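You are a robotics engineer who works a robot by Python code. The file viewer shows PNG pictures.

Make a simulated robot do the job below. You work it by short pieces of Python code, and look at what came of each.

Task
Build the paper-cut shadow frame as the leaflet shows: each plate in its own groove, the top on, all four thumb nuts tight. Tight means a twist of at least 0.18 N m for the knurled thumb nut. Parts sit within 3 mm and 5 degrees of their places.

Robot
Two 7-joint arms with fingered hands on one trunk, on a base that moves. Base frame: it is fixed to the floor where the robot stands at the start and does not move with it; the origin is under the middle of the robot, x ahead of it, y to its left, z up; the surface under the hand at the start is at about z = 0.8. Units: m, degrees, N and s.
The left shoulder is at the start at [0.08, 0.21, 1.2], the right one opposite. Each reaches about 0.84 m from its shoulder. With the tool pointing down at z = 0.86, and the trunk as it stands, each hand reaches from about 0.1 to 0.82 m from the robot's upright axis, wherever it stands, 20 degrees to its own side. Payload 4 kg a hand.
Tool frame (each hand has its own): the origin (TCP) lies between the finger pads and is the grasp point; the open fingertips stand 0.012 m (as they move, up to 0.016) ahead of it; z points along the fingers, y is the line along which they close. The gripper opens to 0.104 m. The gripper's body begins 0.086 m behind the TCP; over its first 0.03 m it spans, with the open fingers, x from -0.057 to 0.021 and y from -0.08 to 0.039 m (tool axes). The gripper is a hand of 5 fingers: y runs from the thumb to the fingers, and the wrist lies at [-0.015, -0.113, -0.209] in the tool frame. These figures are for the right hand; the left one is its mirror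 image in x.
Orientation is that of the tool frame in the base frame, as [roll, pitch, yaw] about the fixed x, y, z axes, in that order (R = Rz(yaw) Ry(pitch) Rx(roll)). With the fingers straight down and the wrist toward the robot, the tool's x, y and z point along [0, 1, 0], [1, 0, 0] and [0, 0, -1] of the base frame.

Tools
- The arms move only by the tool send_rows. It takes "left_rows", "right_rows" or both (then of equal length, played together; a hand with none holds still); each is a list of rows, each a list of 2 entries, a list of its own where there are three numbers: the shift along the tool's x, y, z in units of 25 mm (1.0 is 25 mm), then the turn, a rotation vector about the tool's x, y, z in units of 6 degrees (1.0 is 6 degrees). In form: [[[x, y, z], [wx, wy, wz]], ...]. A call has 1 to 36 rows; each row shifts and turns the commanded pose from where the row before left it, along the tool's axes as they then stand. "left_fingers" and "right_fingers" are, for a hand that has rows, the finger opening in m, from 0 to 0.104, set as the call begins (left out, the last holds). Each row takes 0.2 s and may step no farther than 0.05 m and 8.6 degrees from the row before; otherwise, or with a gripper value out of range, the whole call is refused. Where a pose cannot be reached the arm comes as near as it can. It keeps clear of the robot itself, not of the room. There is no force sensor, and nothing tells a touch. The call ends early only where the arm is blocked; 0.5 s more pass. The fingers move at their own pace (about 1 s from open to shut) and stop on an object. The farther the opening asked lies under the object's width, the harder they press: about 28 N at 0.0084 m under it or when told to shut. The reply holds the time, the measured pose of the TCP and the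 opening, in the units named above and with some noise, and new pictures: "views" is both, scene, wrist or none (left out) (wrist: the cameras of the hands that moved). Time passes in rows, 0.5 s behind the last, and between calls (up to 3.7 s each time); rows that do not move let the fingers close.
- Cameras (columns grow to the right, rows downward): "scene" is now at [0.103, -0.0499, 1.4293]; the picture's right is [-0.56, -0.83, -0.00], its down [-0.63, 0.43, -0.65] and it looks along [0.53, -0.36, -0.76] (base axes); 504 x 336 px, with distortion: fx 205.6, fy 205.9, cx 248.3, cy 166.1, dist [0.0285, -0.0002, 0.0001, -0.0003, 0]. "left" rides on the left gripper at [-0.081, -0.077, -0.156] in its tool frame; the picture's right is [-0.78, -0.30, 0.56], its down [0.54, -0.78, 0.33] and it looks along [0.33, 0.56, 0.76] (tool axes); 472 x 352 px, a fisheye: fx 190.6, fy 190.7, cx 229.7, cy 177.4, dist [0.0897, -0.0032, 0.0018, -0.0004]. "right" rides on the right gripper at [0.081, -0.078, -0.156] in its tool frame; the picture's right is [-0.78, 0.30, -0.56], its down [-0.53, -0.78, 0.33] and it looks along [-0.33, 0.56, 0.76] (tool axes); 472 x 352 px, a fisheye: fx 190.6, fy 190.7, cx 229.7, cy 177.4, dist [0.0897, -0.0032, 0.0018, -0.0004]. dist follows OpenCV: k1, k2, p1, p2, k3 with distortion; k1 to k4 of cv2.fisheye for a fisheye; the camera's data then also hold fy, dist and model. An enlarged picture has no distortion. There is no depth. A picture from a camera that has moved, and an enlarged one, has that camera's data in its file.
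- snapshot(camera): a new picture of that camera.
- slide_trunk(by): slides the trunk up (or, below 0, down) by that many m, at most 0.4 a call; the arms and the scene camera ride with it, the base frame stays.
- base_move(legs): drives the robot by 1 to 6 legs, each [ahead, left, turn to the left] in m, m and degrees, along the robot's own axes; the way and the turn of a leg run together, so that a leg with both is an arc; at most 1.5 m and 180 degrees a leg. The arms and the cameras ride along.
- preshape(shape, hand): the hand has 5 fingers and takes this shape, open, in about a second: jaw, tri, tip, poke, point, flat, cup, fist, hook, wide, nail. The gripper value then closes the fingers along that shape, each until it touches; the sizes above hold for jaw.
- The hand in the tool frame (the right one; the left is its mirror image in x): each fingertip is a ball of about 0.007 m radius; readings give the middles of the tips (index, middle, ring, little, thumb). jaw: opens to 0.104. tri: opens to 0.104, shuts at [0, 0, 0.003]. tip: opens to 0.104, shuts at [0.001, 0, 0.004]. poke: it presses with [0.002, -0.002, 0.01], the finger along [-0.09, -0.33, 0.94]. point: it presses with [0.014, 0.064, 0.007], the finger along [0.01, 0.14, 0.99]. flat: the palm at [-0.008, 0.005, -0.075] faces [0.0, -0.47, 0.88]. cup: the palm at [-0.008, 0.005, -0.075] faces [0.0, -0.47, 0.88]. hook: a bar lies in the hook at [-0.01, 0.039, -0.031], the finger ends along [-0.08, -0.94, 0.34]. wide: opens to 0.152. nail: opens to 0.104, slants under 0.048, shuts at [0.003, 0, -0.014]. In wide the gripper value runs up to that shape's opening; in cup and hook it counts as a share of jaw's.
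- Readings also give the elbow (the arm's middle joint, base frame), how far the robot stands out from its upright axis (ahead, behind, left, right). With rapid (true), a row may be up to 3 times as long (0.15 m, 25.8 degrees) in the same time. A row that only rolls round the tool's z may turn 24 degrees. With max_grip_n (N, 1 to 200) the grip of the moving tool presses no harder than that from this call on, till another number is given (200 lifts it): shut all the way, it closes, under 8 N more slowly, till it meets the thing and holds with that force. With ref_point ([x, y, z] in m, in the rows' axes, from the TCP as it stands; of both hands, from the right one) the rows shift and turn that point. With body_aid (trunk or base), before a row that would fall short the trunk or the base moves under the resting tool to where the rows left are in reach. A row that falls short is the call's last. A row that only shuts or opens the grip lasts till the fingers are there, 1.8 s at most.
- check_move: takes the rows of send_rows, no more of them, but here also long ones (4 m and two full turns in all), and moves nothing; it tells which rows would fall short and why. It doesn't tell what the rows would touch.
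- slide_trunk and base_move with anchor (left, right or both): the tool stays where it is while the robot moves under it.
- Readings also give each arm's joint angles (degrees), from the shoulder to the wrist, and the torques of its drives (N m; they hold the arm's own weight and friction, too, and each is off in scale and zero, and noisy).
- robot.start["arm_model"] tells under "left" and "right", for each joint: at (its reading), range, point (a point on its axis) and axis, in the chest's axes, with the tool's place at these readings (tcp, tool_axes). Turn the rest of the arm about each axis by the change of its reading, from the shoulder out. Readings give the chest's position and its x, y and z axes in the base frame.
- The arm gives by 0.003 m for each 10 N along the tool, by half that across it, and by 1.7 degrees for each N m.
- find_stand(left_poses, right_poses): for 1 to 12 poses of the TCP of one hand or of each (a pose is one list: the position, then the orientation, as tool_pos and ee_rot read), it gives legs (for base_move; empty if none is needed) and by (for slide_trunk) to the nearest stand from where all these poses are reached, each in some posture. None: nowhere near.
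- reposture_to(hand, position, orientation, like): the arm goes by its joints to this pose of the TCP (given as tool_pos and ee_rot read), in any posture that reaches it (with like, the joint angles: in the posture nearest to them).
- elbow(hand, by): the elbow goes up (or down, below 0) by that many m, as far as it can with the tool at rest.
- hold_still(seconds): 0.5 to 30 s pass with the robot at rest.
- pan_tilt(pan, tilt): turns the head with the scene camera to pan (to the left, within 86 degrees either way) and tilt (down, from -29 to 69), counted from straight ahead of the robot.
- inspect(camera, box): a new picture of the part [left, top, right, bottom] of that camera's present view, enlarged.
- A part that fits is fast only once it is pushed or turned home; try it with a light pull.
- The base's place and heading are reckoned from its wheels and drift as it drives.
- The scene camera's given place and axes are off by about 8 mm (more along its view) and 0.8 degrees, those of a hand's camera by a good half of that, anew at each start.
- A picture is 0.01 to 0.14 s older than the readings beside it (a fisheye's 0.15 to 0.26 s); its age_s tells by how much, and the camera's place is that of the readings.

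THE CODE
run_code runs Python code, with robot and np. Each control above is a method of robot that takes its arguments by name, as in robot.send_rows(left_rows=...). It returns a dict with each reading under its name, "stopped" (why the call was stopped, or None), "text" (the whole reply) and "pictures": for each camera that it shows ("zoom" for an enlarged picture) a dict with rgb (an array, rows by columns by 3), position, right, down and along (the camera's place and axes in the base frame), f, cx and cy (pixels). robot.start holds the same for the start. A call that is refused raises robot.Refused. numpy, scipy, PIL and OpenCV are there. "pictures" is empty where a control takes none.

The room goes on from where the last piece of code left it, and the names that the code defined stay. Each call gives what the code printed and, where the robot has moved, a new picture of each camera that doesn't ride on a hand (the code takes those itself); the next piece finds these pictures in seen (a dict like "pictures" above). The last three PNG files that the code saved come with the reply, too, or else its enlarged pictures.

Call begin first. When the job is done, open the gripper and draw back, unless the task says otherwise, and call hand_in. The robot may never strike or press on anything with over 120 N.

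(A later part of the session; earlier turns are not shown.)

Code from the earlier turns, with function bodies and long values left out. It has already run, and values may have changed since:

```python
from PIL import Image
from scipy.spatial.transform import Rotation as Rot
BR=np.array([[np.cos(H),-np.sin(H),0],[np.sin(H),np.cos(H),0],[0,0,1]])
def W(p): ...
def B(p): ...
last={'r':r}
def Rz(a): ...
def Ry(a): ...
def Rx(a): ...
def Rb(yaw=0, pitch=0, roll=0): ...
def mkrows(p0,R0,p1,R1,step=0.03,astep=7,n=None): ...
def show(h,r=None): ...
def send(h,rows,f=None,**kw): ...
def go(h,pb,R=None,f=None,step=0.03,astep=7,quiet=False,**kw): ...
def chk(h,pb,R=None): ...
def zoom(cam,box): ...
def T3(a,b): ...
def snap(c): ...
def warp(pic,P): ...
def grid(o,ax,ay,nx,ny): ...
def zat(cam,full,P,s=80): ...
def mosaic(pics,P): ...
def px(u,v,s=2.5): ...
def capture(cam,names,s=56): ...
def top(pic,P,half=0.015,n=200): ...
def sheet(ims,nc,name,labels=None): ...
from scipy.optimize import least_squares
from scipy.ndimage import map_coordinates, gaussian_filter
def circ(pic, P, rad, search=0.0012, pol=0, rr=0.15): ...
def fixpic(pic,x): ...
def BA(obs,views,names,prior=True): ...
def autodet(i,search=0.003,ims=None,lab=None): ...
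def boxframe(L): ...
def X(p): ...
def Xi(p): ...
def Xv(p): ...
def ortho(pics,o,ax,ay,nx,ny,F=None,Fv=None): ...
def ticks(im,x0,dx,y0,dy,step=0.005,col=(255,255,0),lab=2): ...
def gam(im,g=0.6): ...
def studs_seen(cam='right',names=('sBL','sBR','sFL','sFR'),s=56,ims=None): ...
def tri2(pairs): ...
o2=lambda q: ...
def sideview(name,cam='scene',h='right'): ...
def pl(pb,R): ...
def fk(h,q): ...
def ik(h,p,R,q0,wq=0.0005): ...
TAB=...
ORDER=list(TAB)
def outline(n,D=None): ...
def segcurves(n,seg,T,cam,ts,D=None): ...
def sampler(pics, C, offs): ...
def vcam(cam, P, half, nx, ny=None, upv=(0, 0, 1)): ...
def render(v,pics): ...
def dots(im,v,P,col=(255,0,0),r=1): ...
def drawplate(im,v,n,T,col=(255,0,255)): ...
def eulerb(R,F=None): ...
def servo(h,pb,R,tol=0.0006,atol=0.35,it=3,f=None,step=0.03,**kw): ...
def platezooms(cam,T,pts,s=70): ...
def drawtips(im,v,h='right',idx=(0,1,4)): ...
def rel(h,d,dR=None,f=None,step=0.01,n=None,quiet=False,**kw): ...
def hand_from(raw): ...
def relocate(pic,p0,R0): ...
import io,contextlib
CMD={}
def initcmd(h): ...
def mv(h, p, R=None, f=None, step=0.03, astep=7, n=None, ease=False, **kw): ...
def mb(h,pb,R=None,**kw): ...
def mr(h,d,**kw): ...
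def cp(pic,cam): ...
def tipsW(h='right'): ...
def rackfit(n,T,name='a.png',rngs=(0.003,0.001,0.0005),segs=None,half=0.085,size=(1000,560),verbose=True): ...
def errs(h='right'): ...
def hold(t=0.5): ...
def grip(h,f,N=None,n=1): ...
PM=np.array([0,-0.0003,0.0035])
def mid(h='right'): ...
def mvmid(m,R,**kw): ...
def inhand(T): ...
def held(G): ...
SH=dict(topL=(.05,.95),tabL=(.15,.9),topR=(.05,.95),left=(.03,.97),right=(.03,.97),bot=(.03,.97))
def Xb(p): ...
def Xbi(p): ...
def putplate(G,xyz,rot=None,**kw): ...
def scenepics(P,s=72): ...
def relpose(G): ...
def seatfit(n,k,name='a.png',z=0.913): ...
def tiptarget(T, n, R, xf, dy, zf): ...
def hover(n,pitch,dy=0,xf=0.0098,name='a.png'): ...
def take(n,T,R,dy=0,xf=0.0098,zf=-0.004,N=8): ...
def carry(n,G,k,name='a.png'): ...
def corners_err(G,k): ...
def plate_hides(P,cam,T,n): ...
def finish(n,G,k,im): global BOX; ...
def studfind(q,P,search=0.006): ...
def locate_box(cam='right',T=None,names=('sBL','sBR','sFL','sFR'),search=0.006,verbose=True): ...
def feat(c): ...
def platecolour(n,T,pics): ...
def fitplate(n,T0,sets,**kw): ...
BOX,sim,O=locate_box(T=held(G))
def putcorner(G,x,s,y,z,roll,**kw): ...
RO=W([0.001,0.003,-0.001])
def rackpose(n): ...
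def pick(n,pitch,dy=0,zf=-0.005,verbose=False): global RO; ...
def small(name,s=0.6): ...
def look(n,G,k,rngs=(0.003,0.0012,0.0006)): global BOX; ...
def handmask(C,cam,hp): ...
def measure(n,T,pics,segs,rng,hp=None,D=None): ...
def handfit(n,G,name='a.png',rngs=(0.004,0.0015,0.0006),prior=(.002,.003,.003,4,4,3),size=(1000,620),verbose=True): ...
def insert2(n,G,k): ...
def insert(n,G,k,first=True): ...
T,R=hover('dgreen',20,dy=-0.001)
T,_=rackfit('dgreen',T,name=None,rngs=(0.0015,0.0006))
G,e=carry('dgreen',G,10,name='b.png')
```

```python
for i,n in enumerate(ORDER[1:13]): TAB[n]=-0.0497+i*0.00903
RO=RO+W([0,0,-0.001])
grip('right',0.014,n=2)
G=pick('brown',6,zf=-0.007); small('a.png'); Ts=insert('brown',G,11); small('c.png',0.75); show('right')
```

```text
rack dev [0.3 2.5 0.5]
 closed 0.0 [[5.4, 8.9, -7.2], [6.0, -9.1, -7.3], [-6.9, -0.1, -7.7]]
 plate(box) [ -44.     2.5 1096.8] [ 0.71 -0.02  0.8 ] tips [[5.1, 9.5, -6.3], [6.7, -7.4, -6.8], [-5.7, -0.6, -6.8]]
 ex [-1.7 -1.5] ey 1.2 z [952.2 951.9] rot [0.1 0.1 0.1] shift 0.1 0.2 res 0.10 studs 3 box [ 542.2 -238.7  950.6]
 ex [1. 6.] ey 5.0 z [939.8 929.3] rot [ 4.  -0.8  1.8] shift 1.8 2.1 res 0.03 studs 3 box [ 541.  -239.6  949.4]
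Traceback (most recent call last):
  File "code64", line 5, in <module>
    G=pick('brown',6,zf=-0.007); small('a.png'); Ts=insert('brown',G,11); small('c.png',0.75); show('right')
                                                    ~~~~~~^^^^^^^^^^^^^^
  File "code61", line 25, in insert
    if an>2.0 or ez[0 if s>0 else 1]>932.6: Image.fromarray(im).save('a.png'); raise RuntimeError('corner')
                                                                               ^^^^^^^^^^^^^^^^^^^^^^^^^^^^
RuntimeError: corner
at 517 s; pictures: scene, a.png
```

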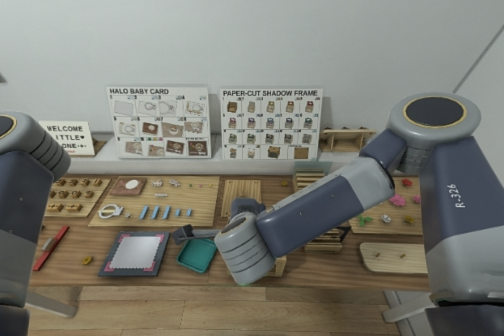

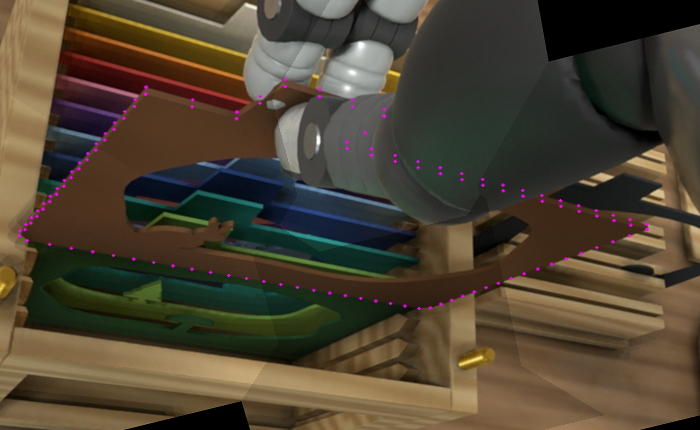

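```python
def insert(n,G,k,first=True,down=True):
    x=0.065-0.01*k; s=1 if TAB[n]<=0 else -1
    if first:
        for att in range(3):
            putplate(G,[x,0,0.952+0.105-0.003*att],step=0.015); hold(); G,ex,ey,ez,sh,an,im=look(n,G,k)
            if abs(ey)<2.5 and np.abs(ex).max()<3: break
    if down: putcorner(G,x,s,s*0.073,0.942,-3*s,step=0.005,astep=1.5)
    for att in range(3):
        putcorner(G,x,s,s*0.073,0.9305,-3*s,step=0.003,astep=1); hold()
        G,ex,ey,ez,sh,an,im=look(n,G,k)
        if an>4.0 or ez[0 if s>0 else 1]>932.6: Image.fromarray(im).save('a.png'); raise RuntimeError('corner')
        if np.abs(ex).max()<3.5 and an<1.5: break
    putcorner(G,x,s,s*0.0757,0.9302,-3*s,step=0.002,astep=1)
    putcorner(G,x,s,s*0.0755,0.928,0,astep=0.75)
    return insert2(n,G,k)
Ts=insert('brown',last['G'],11,first=False,down=False); small('c.png',0.75); show('right')
```

```text
ex [10.2  1.8] ey -0.5 z [919.7 908.7] rot [ 4.2  1.6 -3.1] shift 21.6 3.5 res 1.24 studs 3 box [ 541.3 -239.6  950.7]
 ex [4.6 6.9] ey -0.4 z [925.2 915. ] rot [3.9 2.1 1. ] shift 18.1 2.4 res 0.98 studs 3 box [ 540.9 -239.7  950.1]
 ex [-0.3  0.7] ey 1.1 z [935.9 927. ] rot [3.4 0.4 0.4] shift 3.5 0.6 res 0.57 studs 3 box [ 541.9 -239.   950.2]
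Traceback (most recent call last):
  File "code65", line 17, in <module>
    Ts=insert('brown',last['G'],11,first=False,down=False); small('c.png',0.75); show('right')
  File "code65", line 11, in insert
    G,ex,ey,ez,sh,an,im=look(n,G,k)
                        ~~~~^^^^^^^
  File "code56", line 14, in look
    Image.fromarray(im).save('a.png'); Image.fromarray(sim).save('b.png'); raise RuntimeError('check')
                                                                           ^^^^^^^^^^^^^^^^^^^^^^^^^^^
RuntimeError: check
at 523 s; pictures: scene, a.png, b.png
```

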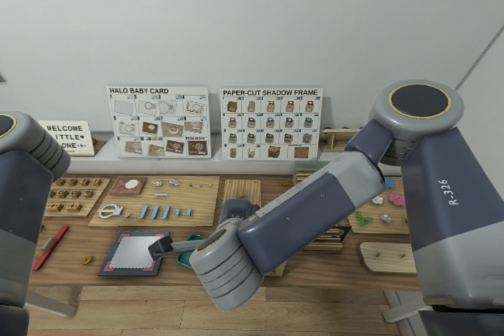

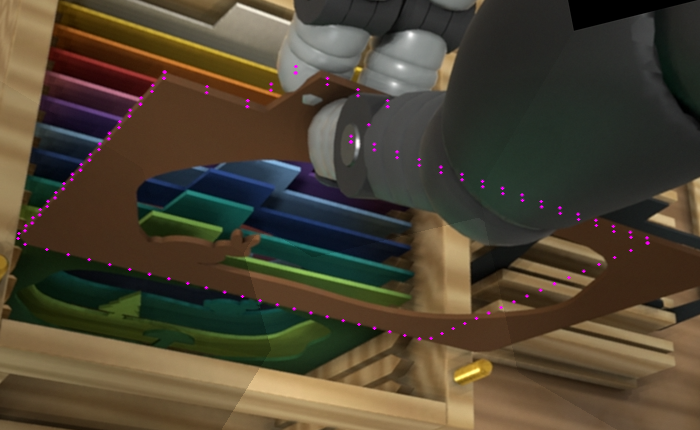

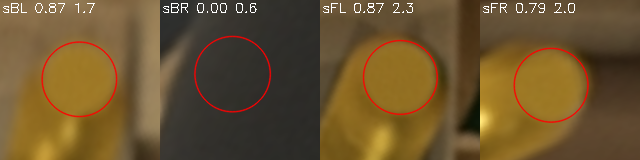

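```python
def _fit(n,T0,sets,rngs=(0.004,0.0015,0.0006),prior=(0.004,0.004,0.004,3,4,4),hp=None,verbose=True,pivot=(0,0,0)):
    T=T0; x=np.zeros(6); pr=np.array(prior,float); pr[3:]=np.radians(pr[3:]); pv=np.array(pivot,float)
    def mk(x):
        R=T0[1]@Rot.from_rotvec(x[3:]).as_matrix(); return T0[0]+T0[1]@(x[:3]+pv)-R@pv,R
    for rng in rngs:
        M=sum([measure(n,T,pics,segs,rng,hp) for pics,segs in sets],[])
        def rs(x):
            p,R=mk(x); return np.array([m['n']@(p+R@m['loc']-m['q']) for m in M])
        w0=np.array([m['w'] for m in M])/0.00012; w=w0.copy()
        for c in (None,0.002,0.001,0.0005,0.0003,0.0003):
            if c: w=w0/np.sqrt(1+(rs(x)/c)**2)**1.5
            else: w=w0*0.15
            x=least_squares(lambda x:np.r_[rs(x)*w,x/pr],x,x_scale=pr).x
        T=mk(x)
    e=rs(x)*1000
    if verbose: print(' fit',n,'d(mm)',np.round(x[:3]*1000,1),'deg',np.round(np.degrees(x[3:]),1),'res',' '.join('%s:%.2f,%.2f'%(M[i]['seg'],e[i],e[i+1]) for i in range(0,len(M),2)))
    return T,np.abs(e)
def handfit(n,G,name='a.png',rngs=(0.004,0.0015,0.0006),prior=(.0007,.0012,.0012,3,3,3),size=(1000,620),verbose=True):
    T=held(G); full,zs=platezooms('right',T,[(0.06,-0.01),(0.055,-0.085),(-0.05,-0.085),(TAB[n]*0.5,0),(-0.06,-0.015)],76)
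    p0,R0=CMD['right']
    T2,e=fitplate(n,T,[(zs,SH)],rngs=rngs,prior=prior,hp=(p0,R0,0.006),verbose=verbose,pivot=(0,TAB[n],0.011))
    print(' plate(box)',np.round(Xbi(T2[0])*1000,1),eulerb(T2[1],BOX[1]),'tips',np.round(((tipsW()[[0,1,4]]-T2[0])@T2[1]-[0,TAB[n],0.018])*1000,1).tolist())
    v=vcam(full['position'],T[0]+T[1]@[0,0.005,-0.035],0.095,size[0],size[1],W([1,0,0])); im=render(v,zs); drawplate(im,v,n,T2)
    if name: Image.fromarray(im).save(name)
    return inhand(T2),e,im,zs
def nominalG(n,zf=-0.007):
    Rg=(BR.T@Rb(0,5)).T; return PM-Rg@np.array([0,TAB[n],0.018+zf]),Rg
G=nominalG('brown'); show('right')
G,e,im,zs=handfit('brown',G,rngs=(0.009,0.004,0.0015,0.0006),prior=(.001,.002,.002,5,5,5))
```

```text
right t=523 bench [ 0.4738 -0.191   1.0891] roll,pitch,yaw [-0.8  7.9 -1.8] w 0.0 q [-1.1, 101.8, -101.8, 119.5, 57.1, -99.3, 122.7] elb [ 0.487 -0.444  1.366] stop None
 fit brown d(mm) [ 0.6 -0.9  0.3] deg [ 1.7 -1.  -0.4] res topL:-0.00,-0.00 tabL:-0.06,-0.06 topR:-0.11,0.13 left:0.01,0.03 right:-0.00,0.01 bot:-0.00,-0.00
 plate(box) [ -67.8    5.2 1072.9] [ 0.8  -4.11 -0.78] tips [[5.6, 9.6, -7.1], [5.3, -8.1, -7.5], [-6.5, 0.0, -7.5]]
at 523 s; pictures: a.png
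```

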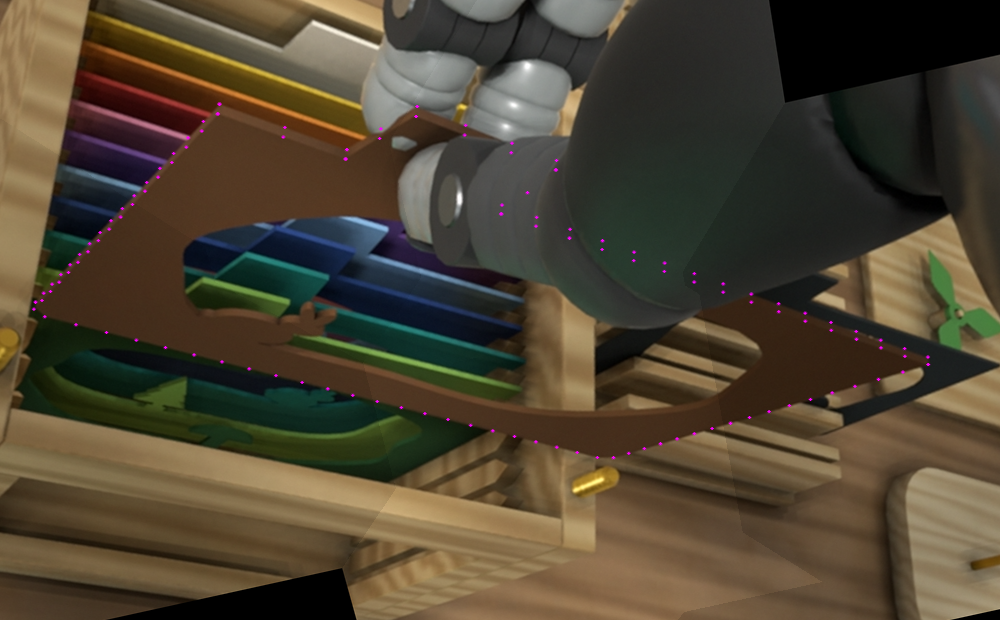

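```python
def look(n,G,k,rngs=(0.005,0.002,0.0008,0.0005)):
    global BOX
    with contextlib.redirect_stdout(io.StringIO()):
        G2,e,im,zs=handfit(n,G,rngs=rngs,name=None,size=(700,430),verbose=False)
    Bx,sim,O=locate_box(T=held(G2),verbose=False)
    if len(O)>=2: BOX=Bx
    pv=np.array([0,TAB[n],0.011])
    ex,ey,ez=corners_err(G2,k); sh=np.linalg.norm(G2[0]+G2[1]@pv-G[0]-G[1]@pv)*1000; an=np.degrees(Rot.from_matrix(G[1].T@G2[1]).magnitude())
    print(' ex',np.round(ex,1),'ey %.1f'%ey,'z',np.round(ez,1),'rot',np.round(eulerb(held(G2)[1],BOX[1]),1),'shift %.1f %.1f'%(sh,an),'res %.2f'%e.max(),'studs',len(O),'box',np.round(B(Xb([0,0,.9524]))*1000,1))
    if len(O)<2 or np.sort(e)[-3]>0.3 or len(e)<8 or sh>2.5:
        Image.fromarray(im).save('a.png'); Image.fromarray(sim).save('b.png'); raise RuntimeError('check')
    last['G']=G2
    return G2,ex,ey,ez,sh,an,im
putplate(G,[-0.045,0,0.968+0.105],step=0.01,astep=2)
Ts=insert('brown',G,11); small('c.png',0.75); show('right')
```

```text
ex [0.8 0. ] ey -0.3 z [951.6 950.5] rot [ 0.4 -0.2 -0.3] shift 0.3 0.2 res 0.10 studs 3 box [ 541.9 -238.4  950.8]
 ex [ 1.2 -0.2] ey -1.4 z [936.5 933.4] rot [ 1.2 -0.1 -0.6] shift 0.3 1.6 res 0.54 studs 3 box [ 541.  -238.1  951.3]
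Traceback (most recent call last):
  File "code67", line 16, in <module>
    Ts=insert('brown',G,11); small('c.png',0.75); show('right')
  File "code65", line 12, in insert
    if an>4.0 or ez[0 if s>0 else 1]>932.6: Image.fromarray(im).save('a.png'); raise RuntimeError('corner')
                                                                               ^^^^^^^^^^^^^^^^^^^^^^^^^^^^
RuntimeError: corner
at 528 s; pictures: scene, a.png
```

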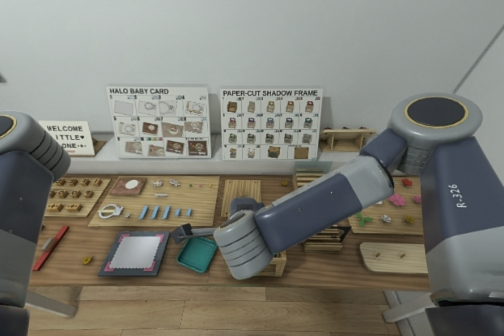

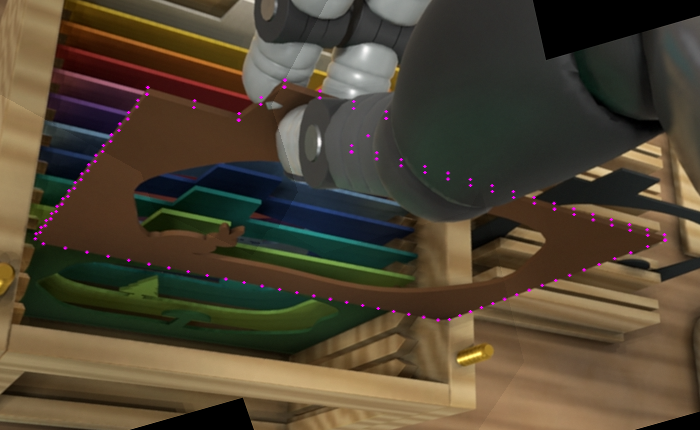

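```python
G=last['G']
mr('right',(0,0.003,0.004),step=0.003); hold()
G,ex,ey,ez,sh,an,im=look('brown',G,11)
Ts=insert('brown',G,11,first=False,down=False); small('c.png',0.75); show('right')
```

```text
ex [ 0.8 -0.5] ey 1.9 z [940.9 937.5] rot [ 1.3 -0.1 -0.5] shift 0.5 0.1 res 0.13 studs 3 box [ 541.4 -238.5  950.7]
 ex [-0.6  1.7] ey 3.3 z [937.9 928.9] rot [ 3.4 -0.3  0.9] shift 0.4 1.2 res 0.14 studs 3 box [ 542.  -238.8  951. ]
 ex [2.7 3. ] ey 0.8 z [922.  921.4] rot [ 0.2 -1.5  0.1] shift 0.7 1.7 res 0.07 studs 3 box [ 542.6 -239.3  951.1]
 ex [1.8 0.7] ey -1.0 z [921.4 922. ] rot [-0.2 -0.3 -0.4] shift 0.5 0.6 res 0.09 studs 3 box [ 541.4 -238.4  949. ]
 ex [0.8 0.8] ey -1.1 z [896.1 897.2] rot [-0.4  0.2 -0. ] shift 0.4 0.4 res 0.06 studs 3 box [ 540.3 -238.4  949.4]
 before release top 0.9359 dz 0.2
 fit brown d(mm) [-0.   0.4  1.9] deg [ 0.1 -0.  -0. ] res topL:0.10,-0.13 tabL:-0.06,-0.06 tabT:0.02,0.02 tabR:-0.26,0.05 topR:-0.01,0.01
 seat brown [-45.    0.4 918.4] [ 0.11 -0.01 -0.  ]
right t=545 bench [ 0.5003 -0.2944  1.0342] roll,pitch,yaw [-0.   4.8 -1.2] w 0.0059 q [23.9, 99.3, -115.1, 128.7, 40.8, -81.2, 118.5] elb [ 0.455 -0.567  1.358] stop None
at 545 s; pictures: scene, c.png
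```

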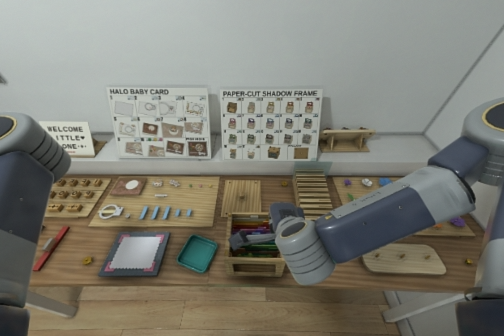

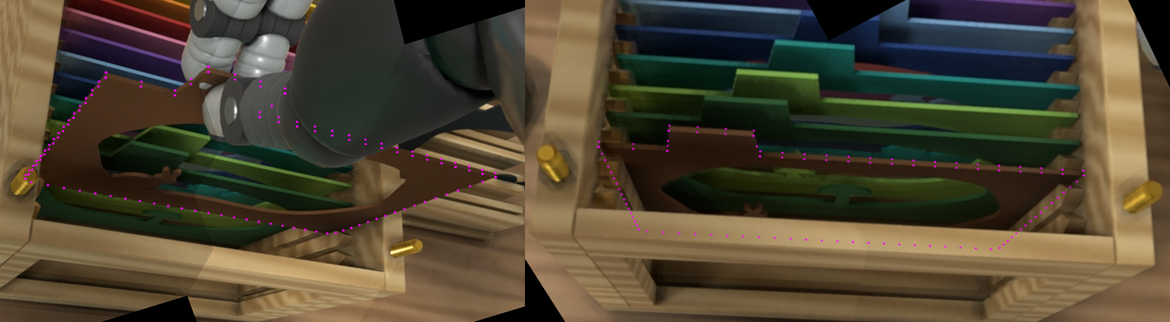

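```python
grip('right',0.014,n=2)
G=pick('black',6,zf=-0.007); small('a.png')
G,ex,ey,ez,sh,an,im=look('black',G,12); Image.fromarray(im).save('b.png'); show('right')
```

```text
rack dev [ 0.8 -0.1 -2.1]
 closed 0.0002 [[4.7, 9.3, -7.1], [4.8, -8.8, -8.4], [-7.5, -0.4, -7.9]]
 plate(box) [ -54.1   -1.2 1101.7] [ 0.53 -0.1   0.16] tips [[5.2, 9.4, -9.2], [5.6, -7.1, -7.7], [-7.4, 1.4, -8.4]]
 ex [6.2 6.5] ey -0.1 z [998.5 997.1] rot [0.5 0.2 0.1] shift 0.1 0.1 res 0.27 studs 3 box [ 540.7 -238.7  949.8]
right t=564 bench [ 0.494  -0.1888  1.1146] roll,pitch,yaw [ 0.2  5.8 -1.2] w 0.0003 q [4.3, 99.2, -93.2, 116.9, 57.3, -100.0, 112.1] elb [ 0.485 -0.472  1.348] stop None
at 564 s; pictures: scene, a.png, b.png
```

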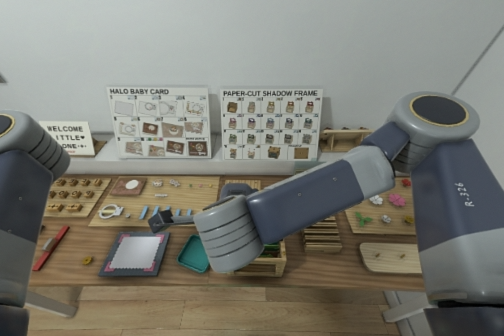

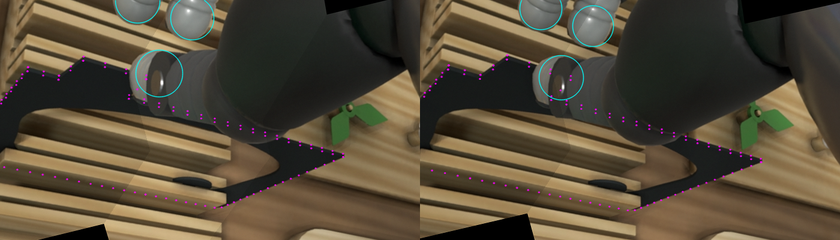

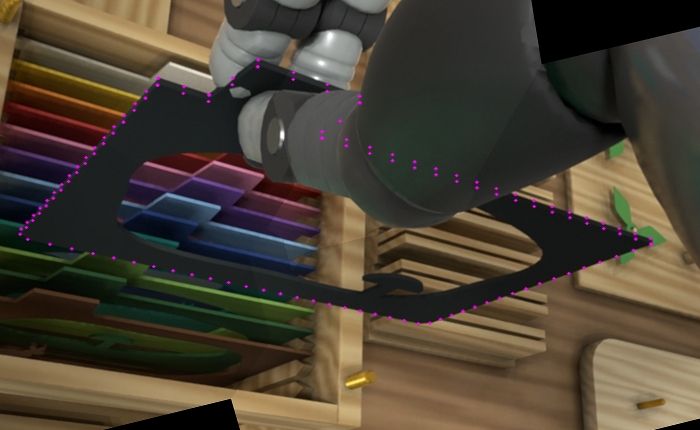

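```python
putplate(G,[-0.055,0,0.975+0.105],step=0.01); hold(); G,ex,ey,ez,sh,an,im=look('black',G,12)
Ts=insert('black',G,12); small('c.png',0.75); show('right')
```

```text
ex [-1.1 -0.9] ey 1.0 z [974.4 974.1] rot [ 0.1 -0.   0. ] shift 0.2 0.0 res 0.20 studs 3 box [ 541.5 -239.7  950.6]
 ex [0.6 0.8] ey -0.0 z [952.  951.5] rot [ 0.2 -0.1  0.1] shift 0.3 0.1 res 0.12 studs 3 box [ 541.1 -239.8  950.5]
 ex [-0.2 -0.2] ey 0.3 z [939.6 932.3] rot [ 2.8 -0.  -0. ] shift 0.1 0.5 res 0.47 studs 3 box [ 541.9 -237.6  948.9]
 ex [ 0.7 -0.8] ey 0.3 z [921.  921.5] rot [-0.2  0.  -0.6] shift 0.5 0.7 res 0.15 studs 3 box [ 541.9 -238.6  948.9]
 ex [0.5 1.1] ey 0.4 z [894.3 892.6] rot [ 0.6 -0.2  0.2] shift 0.5 0.8 res 0.14 studs 3 box [ 541.7 -238.   951.4]
 before release top 0.9378 dz 0.4
 fit black d(mm) [0.  0.4 0.6] deg [ 0.1  0.2 -0.1] res topL:0.23,-0.02 tabL:0.16,-0.00 tabT:-0.14,-0.14 tabR:0.06,0.30 topR:0.02,0.02
 seat black [-55.    0.4 917.1] [ 0.11  0.24 -0.11]
right t=586 bench [ 0.4974 -0.2943  1.0359] roll,pitch,yaw [ 0.1  5.2 -1.2] w 0.0074 q [25.8, 92.5, -114.6, 128.7, 35.5, -85.1, 115.6] elb [ 0.453 -0.577  1.336] stop None
at 586 s; pictures: scene, c.png
```

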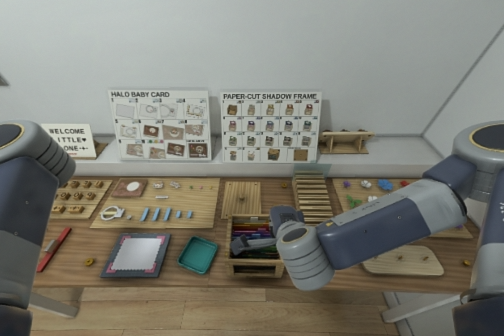

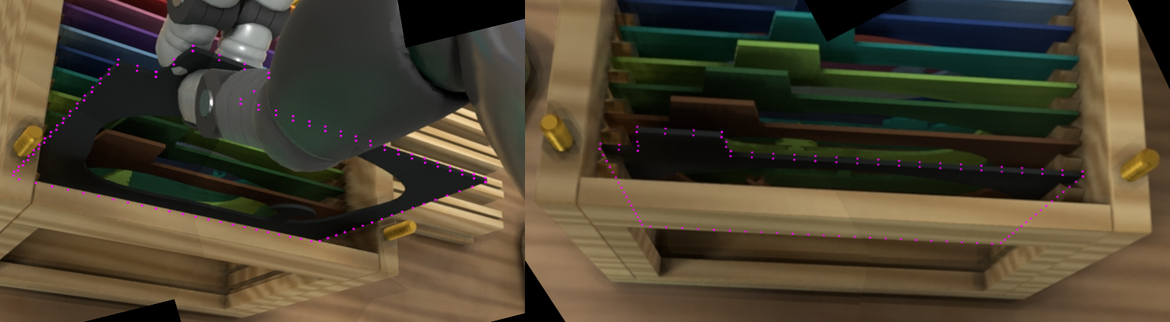

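```python
grip('right',0.014,n=2)
T,R=hover('clear',6); print(np.round(B(T[0]-rackpose('clear')[0])*1000,1)); show('right')
```

```text
fit clear d(mm) [-2.   1.3 -5.7] deg [-0.1  1.4  0.4] res topL:0.02,1.17 tabL:-0.32,-0.28 tabT:-0.73,-0.16 tabR:-0.12,-1.20 topR:0.23,0.23 left:0.00,0.04 right:0.03,-0.02
 plate [ 0.833  -0.4817  0.9508] [-0.1   1.42 -0.76] tips in plate frame [[6.9, 7.0, 39.6], [7.0, -10.5, 41.1], [-13.8, -1.1, 40.1]]
 fit clear d(mm) [ 2.  -0.8 -7.2] deg [-0.1  1.  -0.4] res topL:-0.00,0.06 tabL:-0.84,-0.55 tabT:-0.15,-1.18 left:-0.02,0.11 right:-0.15,0.05
 plate [ 0.8349 -0.4825  0.9436] [-0.21  2.43 -1.17] tips in plate frame [[6.8, 9.1, 24.6], [7.1, -8.4, 26.0], [-13.8, 1.0, 24.7]]
[ -0.1   0.5 -13. ]
right t=594 bench [ 0.8336 -0.4821  0.9929] roll,pitch,yaw [-0.   5.8 -1.2] w 0.0061 q [31.6, 87.7, -115.3, 52.4, 77.1, -30.3, 38.5] elb [ 0.44  -0.604  1.301] stop None
at 594 s; pictures: scene, a.png
```

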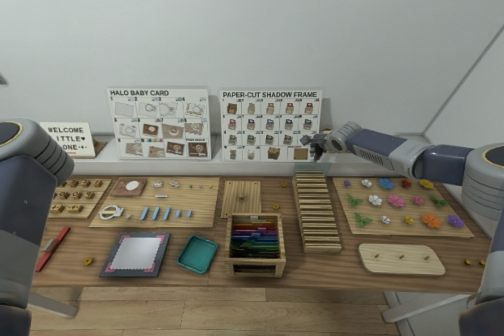

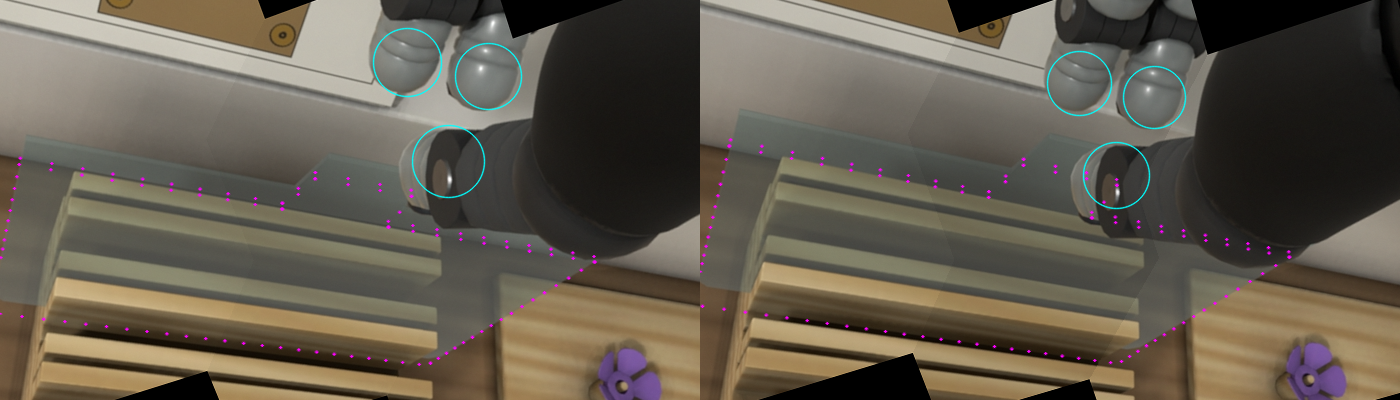

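```python
_measure=measure
def measure(n,T,pics,segs,rng,hp=None,D=None):
    if n!='clear': return _measure(n,T,pics,segs,rng,hp,D)
    cam=np.array(pics[0]['position']); M=[]; ds=0.00008; K=int(rng/ds)+14; ss=np.arange(-K,K+1)*ds
    for seg,(t0,t1) in segs.items():
        ts=np.linspace(t0,t1,80); cur,e=segcurves(n,seg,T,cam,ts,D); cur=cur[::-1]; c=cur[0]
        ab=np.array(outline(n)[seg]); dd=ab[1]-ab[0]; no=T[1]@np.array([0,dd[1],-dd[0]])
        C=T[0]+c@T[1].T; d=C-cam; d/=np.linalg.norm(d,axis=1)[:,None]; nn=np.cross(e,d); nn/=np.linalg.norm(nn,axis=1)[:,None]
        ref=(C-(T[0]+cur[1]@T[1].T))[len(C)//2] if len(cur)==2 else no
        if nn[len(nn)//2]@ref<0: nn=-nn
        raw,ok=sampler(pics,C,nn[:,None]*ss[None,:,None]); ok&=handmask(C,cam,hp)
        if ok.sum()<10: continue
        sm=gaussian_filter(raw,(0.6,2,0)); I,Ou=np.roll(sm,5,1),np.roll(sm,-5,1)
        # tint: inside - alpha*outside must be parallel to the tint colour and of about its size
        r_=I-ALPHA*Ou; tn=TINT/np.linalg.norm(TINT); a=r_@tn; perp=np.linalg.norm(r_-a[...,None]*tn,axis=2)
        e1=(perp/2.5)**2+((a-np.linalg.norm(TINT))/11)**2
        r0=I-Ou; on=Ou/np.maximum(np.linalg.norm(Ou,axis=2,keepdims=True),1); a0=np.sum(r0*on,2); p0_=np.linalg.norm(r0-a0[...,None]*on,axis=2)
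        e0=(p0_/2.5)**2+np.minimum((a0/6)**2,4)
        G=np.clip(np.sqrt(e0)-np.sqrt(e1),-1,4)
        g=np.linalg.norm(gaussian_filter(raw,(0.7,2.2,0),order=(0,1,0)),axis=2); G=G+0.6*np.minimum(g,2)*(G>0)
        G=G[ok]; tt=ts[ok]; tt=(tt-tt[0])/(tt[-1]-tt[0]); Ls=np.linalg.norm(C[ok][0]-C[ok][-1])
        k=K-14; sl=min(2*k,int(Ls*0.1/ds)+1); cand=np.arange(-k,k+1,1.); best=(-9,0,0)
        for dsl in np.linspace(-sl,sl,min(121,2*sl+1)):
            idx=np.clip(cand[:,None]+dsl*(tt-.5)[None]+K,0,2*K-1); i0=idx.astype(int); f=idx-i0; rr=np.arange(len(tt))[None]
            sc=(G[rr,i0]*(1-f)+G[rr,i0+1]*f).mean(1); j=sc.argmax()
            if sc[j]>best[0]: best=(sc[j],cand[j],dsl)
        last.setdefault('sc',{})[seg]=round(best[0],1)
        if best[0]<0.3: continue
        for j,s in [(0,best[1]-best[2]/2),(-1,best[1]+best[2]/2)]:
            M.append(dict(seg=seg,loc=c[ok][j],n=nn[ok][j],q=C[ok][j]+nn[ok][j]*s*ds,w=min(1,np.sqrt(Ls/0.05)),sc=best[0],cam=cam,e=e))
    return M
T=rackpose('clear')
full,zs=platezooms('right',T,[(0.055,-0.01),(0,0.003),(-0.055,-0.03)],76)
I=[];Ou=[]
for yz0,yz1 in [([(0.071,z) for z in np.linspace(-0.005,-0.08,14)],[(0.079,z) for z in np.linspace(-0.005,-0.08,14)]),([(y,-0.005) for y in np.linspace(0.07,0.02,10)],[(y,0.008) for y in np.linspace(0.07,0.02,10)])]:
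    for L_,yz in ((I,yz0),(Ou,yz1)):
        C=T[0]+np.array([[0,y,z] for y,z in yz])@T[1].T; c,v=sampler(zs[:1],C,np.zeros((len(C),1,3))); L_+=list(c[:,0])
I=np.array(I);Ou=np.array(Ou)
A=np.zeros((len(I)*3,4)); A[:,0]=Ou.ravel(); A[:,1:]=np.tile(np.eye(3),(len(I),1))
sol=least_squares(lambda x:A@x-I.ravel(),[0.5,30,40,40],loss='soft_l1',f_scale=2).x; print(sol); print(np.c_[I,Ou][::3])
ALPHA=sol[0];TINT=sol[1:]
T,im=rackfit('clear',T,rngs=(0.003,0.001,0.0005),size=(800,450)); print(last['sc'])
```

```text
[ 0.2918 56.8    59.8112 56.2869]
[[ 96. 101.  94. 122. 114. 103.]
 [ 81.  78.  69.  83.  65.  46.]
 [ 83.  78.  69.  83.  65.  44.]
 [ 93.  89.  77. 108.  86.  61.]
 [ 92.  87.  76.  98.  76.  53.]
 [ 90.  94.  88. 125. 118. 108.]
 [ 80.  83.  78.  99.  93.  86.]
 [ 72.  76.  70.  92.  86.  79.]]
 fit clear d(mm) [-0.1  0.2  1.1] deg [-0.   0.9 -0.3] res topL:-0.01,0.06 tabL:0.07,-0.09 tabT:-0.35,-0.36 left:-0.00,0.00
 plate [ 0.8349 -0.4828  0.9576] [-0.02  0.94 -1.49] tips in plate frame [[8.1, 9.7, 10.3], [8.5, -7.8, 11.8], [-12.5, 1.4, 11.0]]
{'topL': np.float64(2.4), 'tabL': np.float64(2.4), 'tabT': np.float64(2.7), 'left': np.float64(4.2)}
at 594 s; pictures: a.png
```

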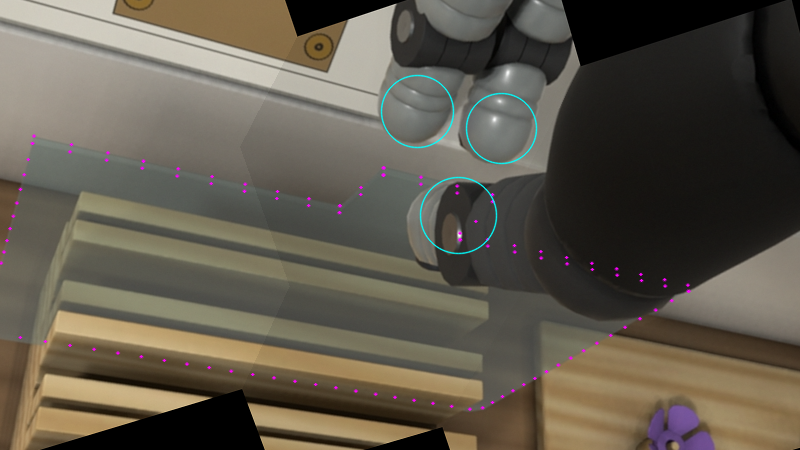

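```python
ALPHA=0.45; TINT=np.array([44.,49,48])
grip('right',0.011,n=2)
G=take('clear',T,R,xf=0.0112,zf=-0.007); last['G']=G
putplate(G,[-0.065,0,1.10],step=0.025); hold()
last['sc']={}
G,e,im,zs=handfit('clear',G,rngs=(0.008,0.003,0.0012,0.0006),prior=(.001,.002,.002,5,5,5)); print(last['sc']); last['G']=G
```

```text
closed 0.0 [[4.6, 9.3, -7.9], [4.5, -9.4, -7.0], [-8.0, -0.1, -7.8]]
 fit clear d(mm) [-0.3  0.6  1.2] deg [0.1 1.1 1.7] res topL:-0.28,0.48 tabL:0.02,0.01 left:-0.00,-0.01 right:0.01,-0.03 bot:0.05,-0.03
 plate(box) [ -65.5    0.7 1101.2] [0.08 1.11 1.71] tips [[6.9, 8.4, -8.9], [6.0, -10.3, -8.1], [-6.3, -0.5, -8.9]]
{'topL': np.float64(5.2), 'tabL': np.float64(2.8), 'left': np.float64(5.2), 'right': np.float64(5.1), 'bot': np.float64(5.1)}
at 607 s; pictures: scene, a.png
```

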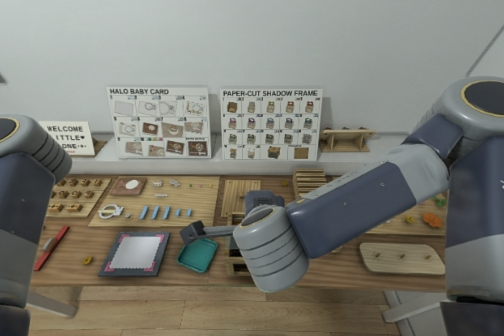

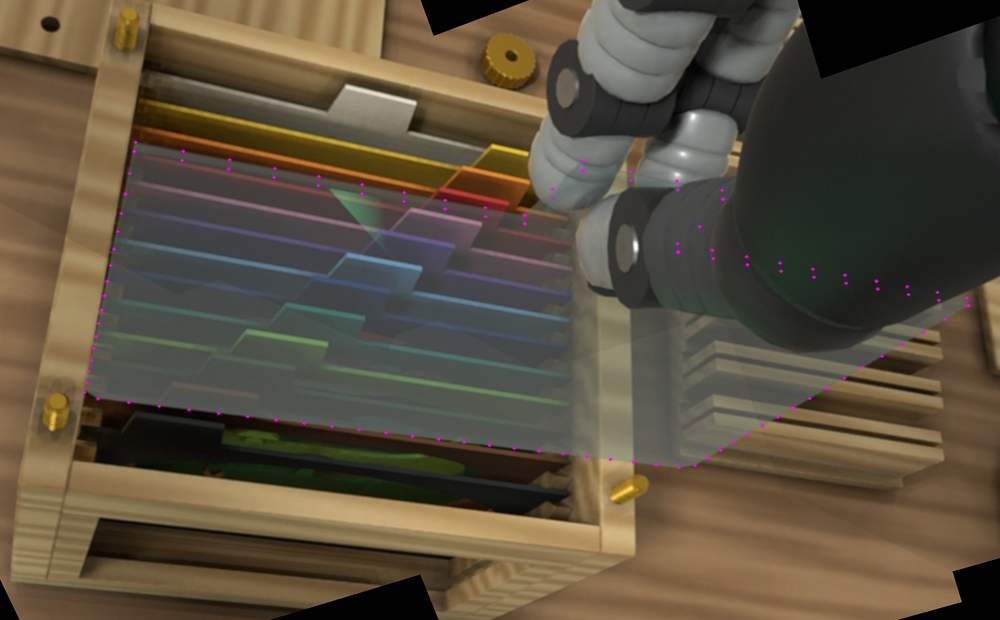

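```python
putplate(G,[-0.065,0,0.975+0.105],step=0.01); hold(); G,ex,ey,ez,sh,an,im=look('clear',G,13)
Ts=insert('clear',G,13); small('c.png',0.75); show('right')
```

```text
ex [-2.4 -2.5] ey 1.3 z [973.4 973.7] rot [-0.1  0.3 -0. ] shift 0.5 0.1 res 0.51 studs 2 box [ 541.8 -238.4  952.1]
 ex [-0.9  0.4] ey 3.0 z [955.3 953.1] rot [ 0.8 -0.2  0.5] shift 0.3 1.0 res 0.44 studs 2 box [ 542.  -239.4  949.8]
 ex [-0.1 -0.1] ey 0.9 z [946.5 945.7] rot [ 0.3  0.3 -0. ] shift 1.0 0.5 res 0.54 studs 2 box [ 542.2 -240.2  952.1]
 ex [2.1 0. ] ey -3.8 z [931.9 941.4] rot [-3.6 -0.6 -0.7] shift 0.6 1.1 res 0.38 studs 2 box [ 541.9 -239.4  950.4]
 ex [1.4 0.2] ey -0.4 z [921.4 922.3] rot [-0.3 -0.7 -0.4] shift 1.0 0.8 res 0.17 studs 2 box [ 542.1 -238.7  950.1]
 ex [ 2.4 -0. ] ey -0.5 z [898.8 898.5] rot [ 0.1 -0.4 -0.9] shift 0.7 1.2 res 0.55 studs 2 box [ 541.8 -238.7  947.9]
Traceback (most recent call last):
  File "code74", line 3, in <module>
    Ts=insert('clear',G,13); small('c.png',0.75); show('right')
  File "code65", line 16, in insert
    return insert2(n,G,k)
  File "code61", line 14, in insert2
    if an>2.5 or ez.max()>901 or np.abs(ex).max()>2.0: Image.fromarray(im).save('a.png'); raise RuntimeError('groove')
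                                                                                          ^^^^^^^^^^^^^^^^^^^^^^^^^^^^
RuntimeError: groove
at 620 s; pictures: scene, a.png
```

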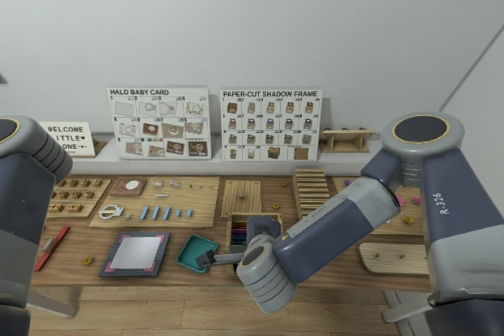

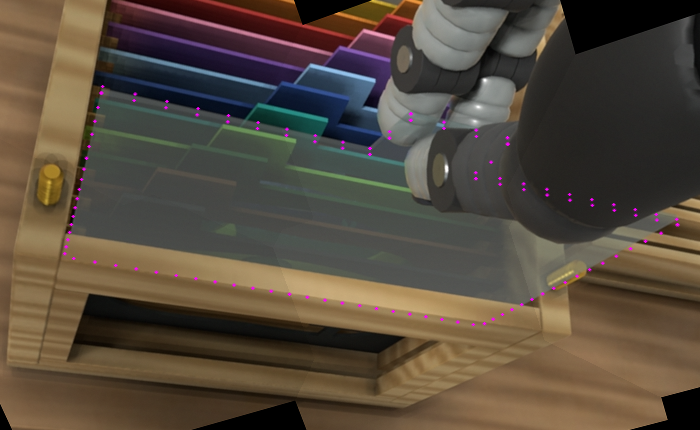

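```python
G=last['G']
T=held(G); tz=((tipsW()[[0,1,4]]-T[0])@T[1])[:,2].min(); ztop=0.9385+0.0095-tz; dz=ztop-Xbi(T[0])[2]; print(tz,dz)
mv('right',CMD['right'][0]+BOX[1]@[-0.0003,0,dz],step=0.006); hold(); errs()
w=cp(snap('right'),'right'); z=cp(zat('right',w,CMD['right'][0]+W([0,0.03,-0.02]),110),'right')
v=vcam(w['position'],CMD['right'][0]+W([0,0.03,-0.02]),0.06,700,450,W([1,0,0])); im=render(v,[z]); drawplate(im,v,'clear',held(G)); Image.fromarray(im).save('a.png')
```

```text
0.008552055965240985 -0.06421857681204068
   tool-cmd [-0.5 -1.7  0.8] cam-cmd [-0.7 -2.   3.5]
at 623 s; pictures: scene, a.png
```

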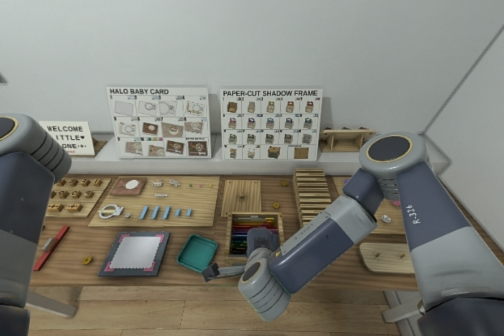

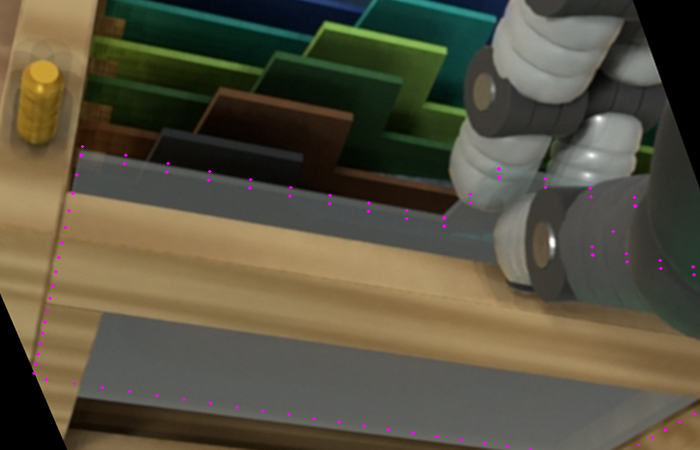

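```python
grip('right',0.008,n=3); hold()
mr('right',(0,0,0.012),step=0.006); mv('right',Xb([0.0,-0.06,1.04]),Rb(-1.5,5),step=0.025); hold()
BOX,sim,O=locate_box()
full=cp(snap('right'),'right'); zs=[cp(zat('right',full,Xb([a,b,0.925]),72),'right') for a in (-0.045,0.0,0.045) for b in (0.045,-0.04)]
v=vcam(full['position'],Xb([0,0,0.925]),0.1,1200,1000,W([1,0,0])); im=render(v,zs)
def drawall(im,v):
    for k,n in enumerate(ORDER):
        x=0.065-0.01*k
        dots(im,v,Xb([[x,TAB[n]+d,0.934] for d in (-0.012,0,0.012)]+[[x,y,0.916] for y in (-0.072,0.072)]),(255,0,255),2)
drawall(im,v); Image.fromarray(im).save('a.png')
```

```text
box right d [0.7 0.3 2.5] [-0.01  0.01 -1.56] sBL:0.02 sFL:0.02 sFR:0.01
at 628 s; pictures: scene, a.png
```

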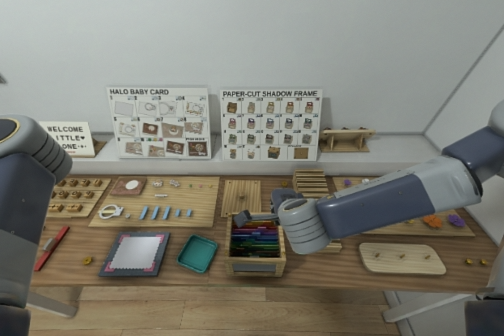

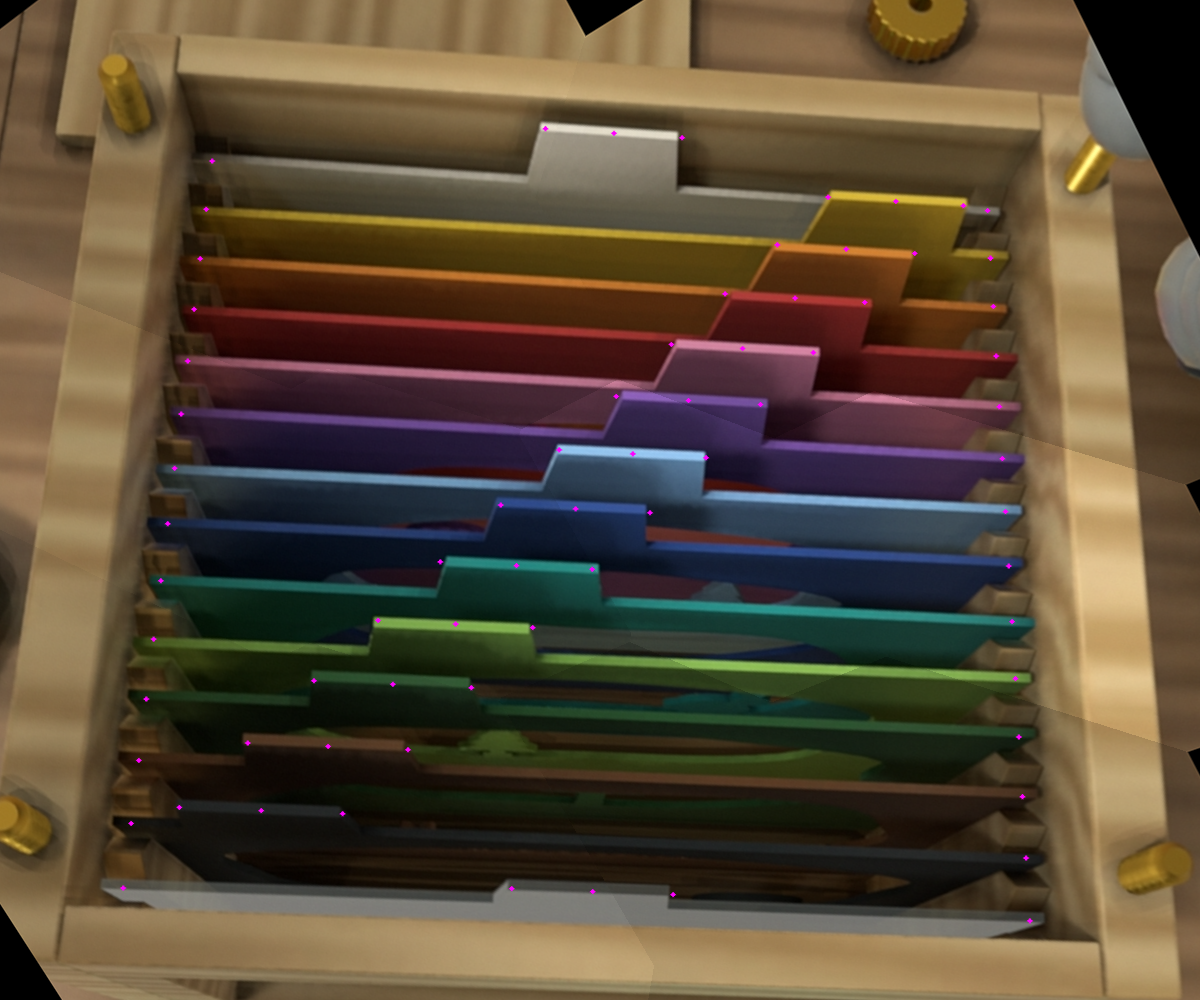

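```python
mv('right',Xb([0.03,-0.10,1.0]),Rb(-1.5,42),astep=5); hold(); show('right')
BX2,sim,O=locate_box(); B0=BOX; BOX=BX2
full=cp(snap('right'),'right'); zs=[cp(zat('right',full,Xb([a,b,0.925]),90),'right') for a in (-0.05,0.03) for b in (0.055,0,-0.05)]
v=vcam(full['position'],Xb([-0.015,0,0.925]),0.12,1400,700); im=render(v,zs); drawall(im,v); Image.fromarray(im).save('a.png'); print(Xbi(full['position'])); BOX=B0
```

```text
right t=631 bench [ 0.5704 -0.3404  1.0006] roll,pitch,yaw [ 0.4 41.6 -1.7] w 0.011 q [29.7, 74.9, -143.5, 116.6, -23.8, -100.0, 129.7] elb [ 0.442 -0.585  1.244] stop None
 box right d [-0.2 -0.3 -0.8] [-0.3 -0.1 -1.6] sBL:0.03 sBR:0.05 sFR:0.02
[-0.1326 -0.0226  1.0622]
at 631 s; pictures: scene, a.png
```

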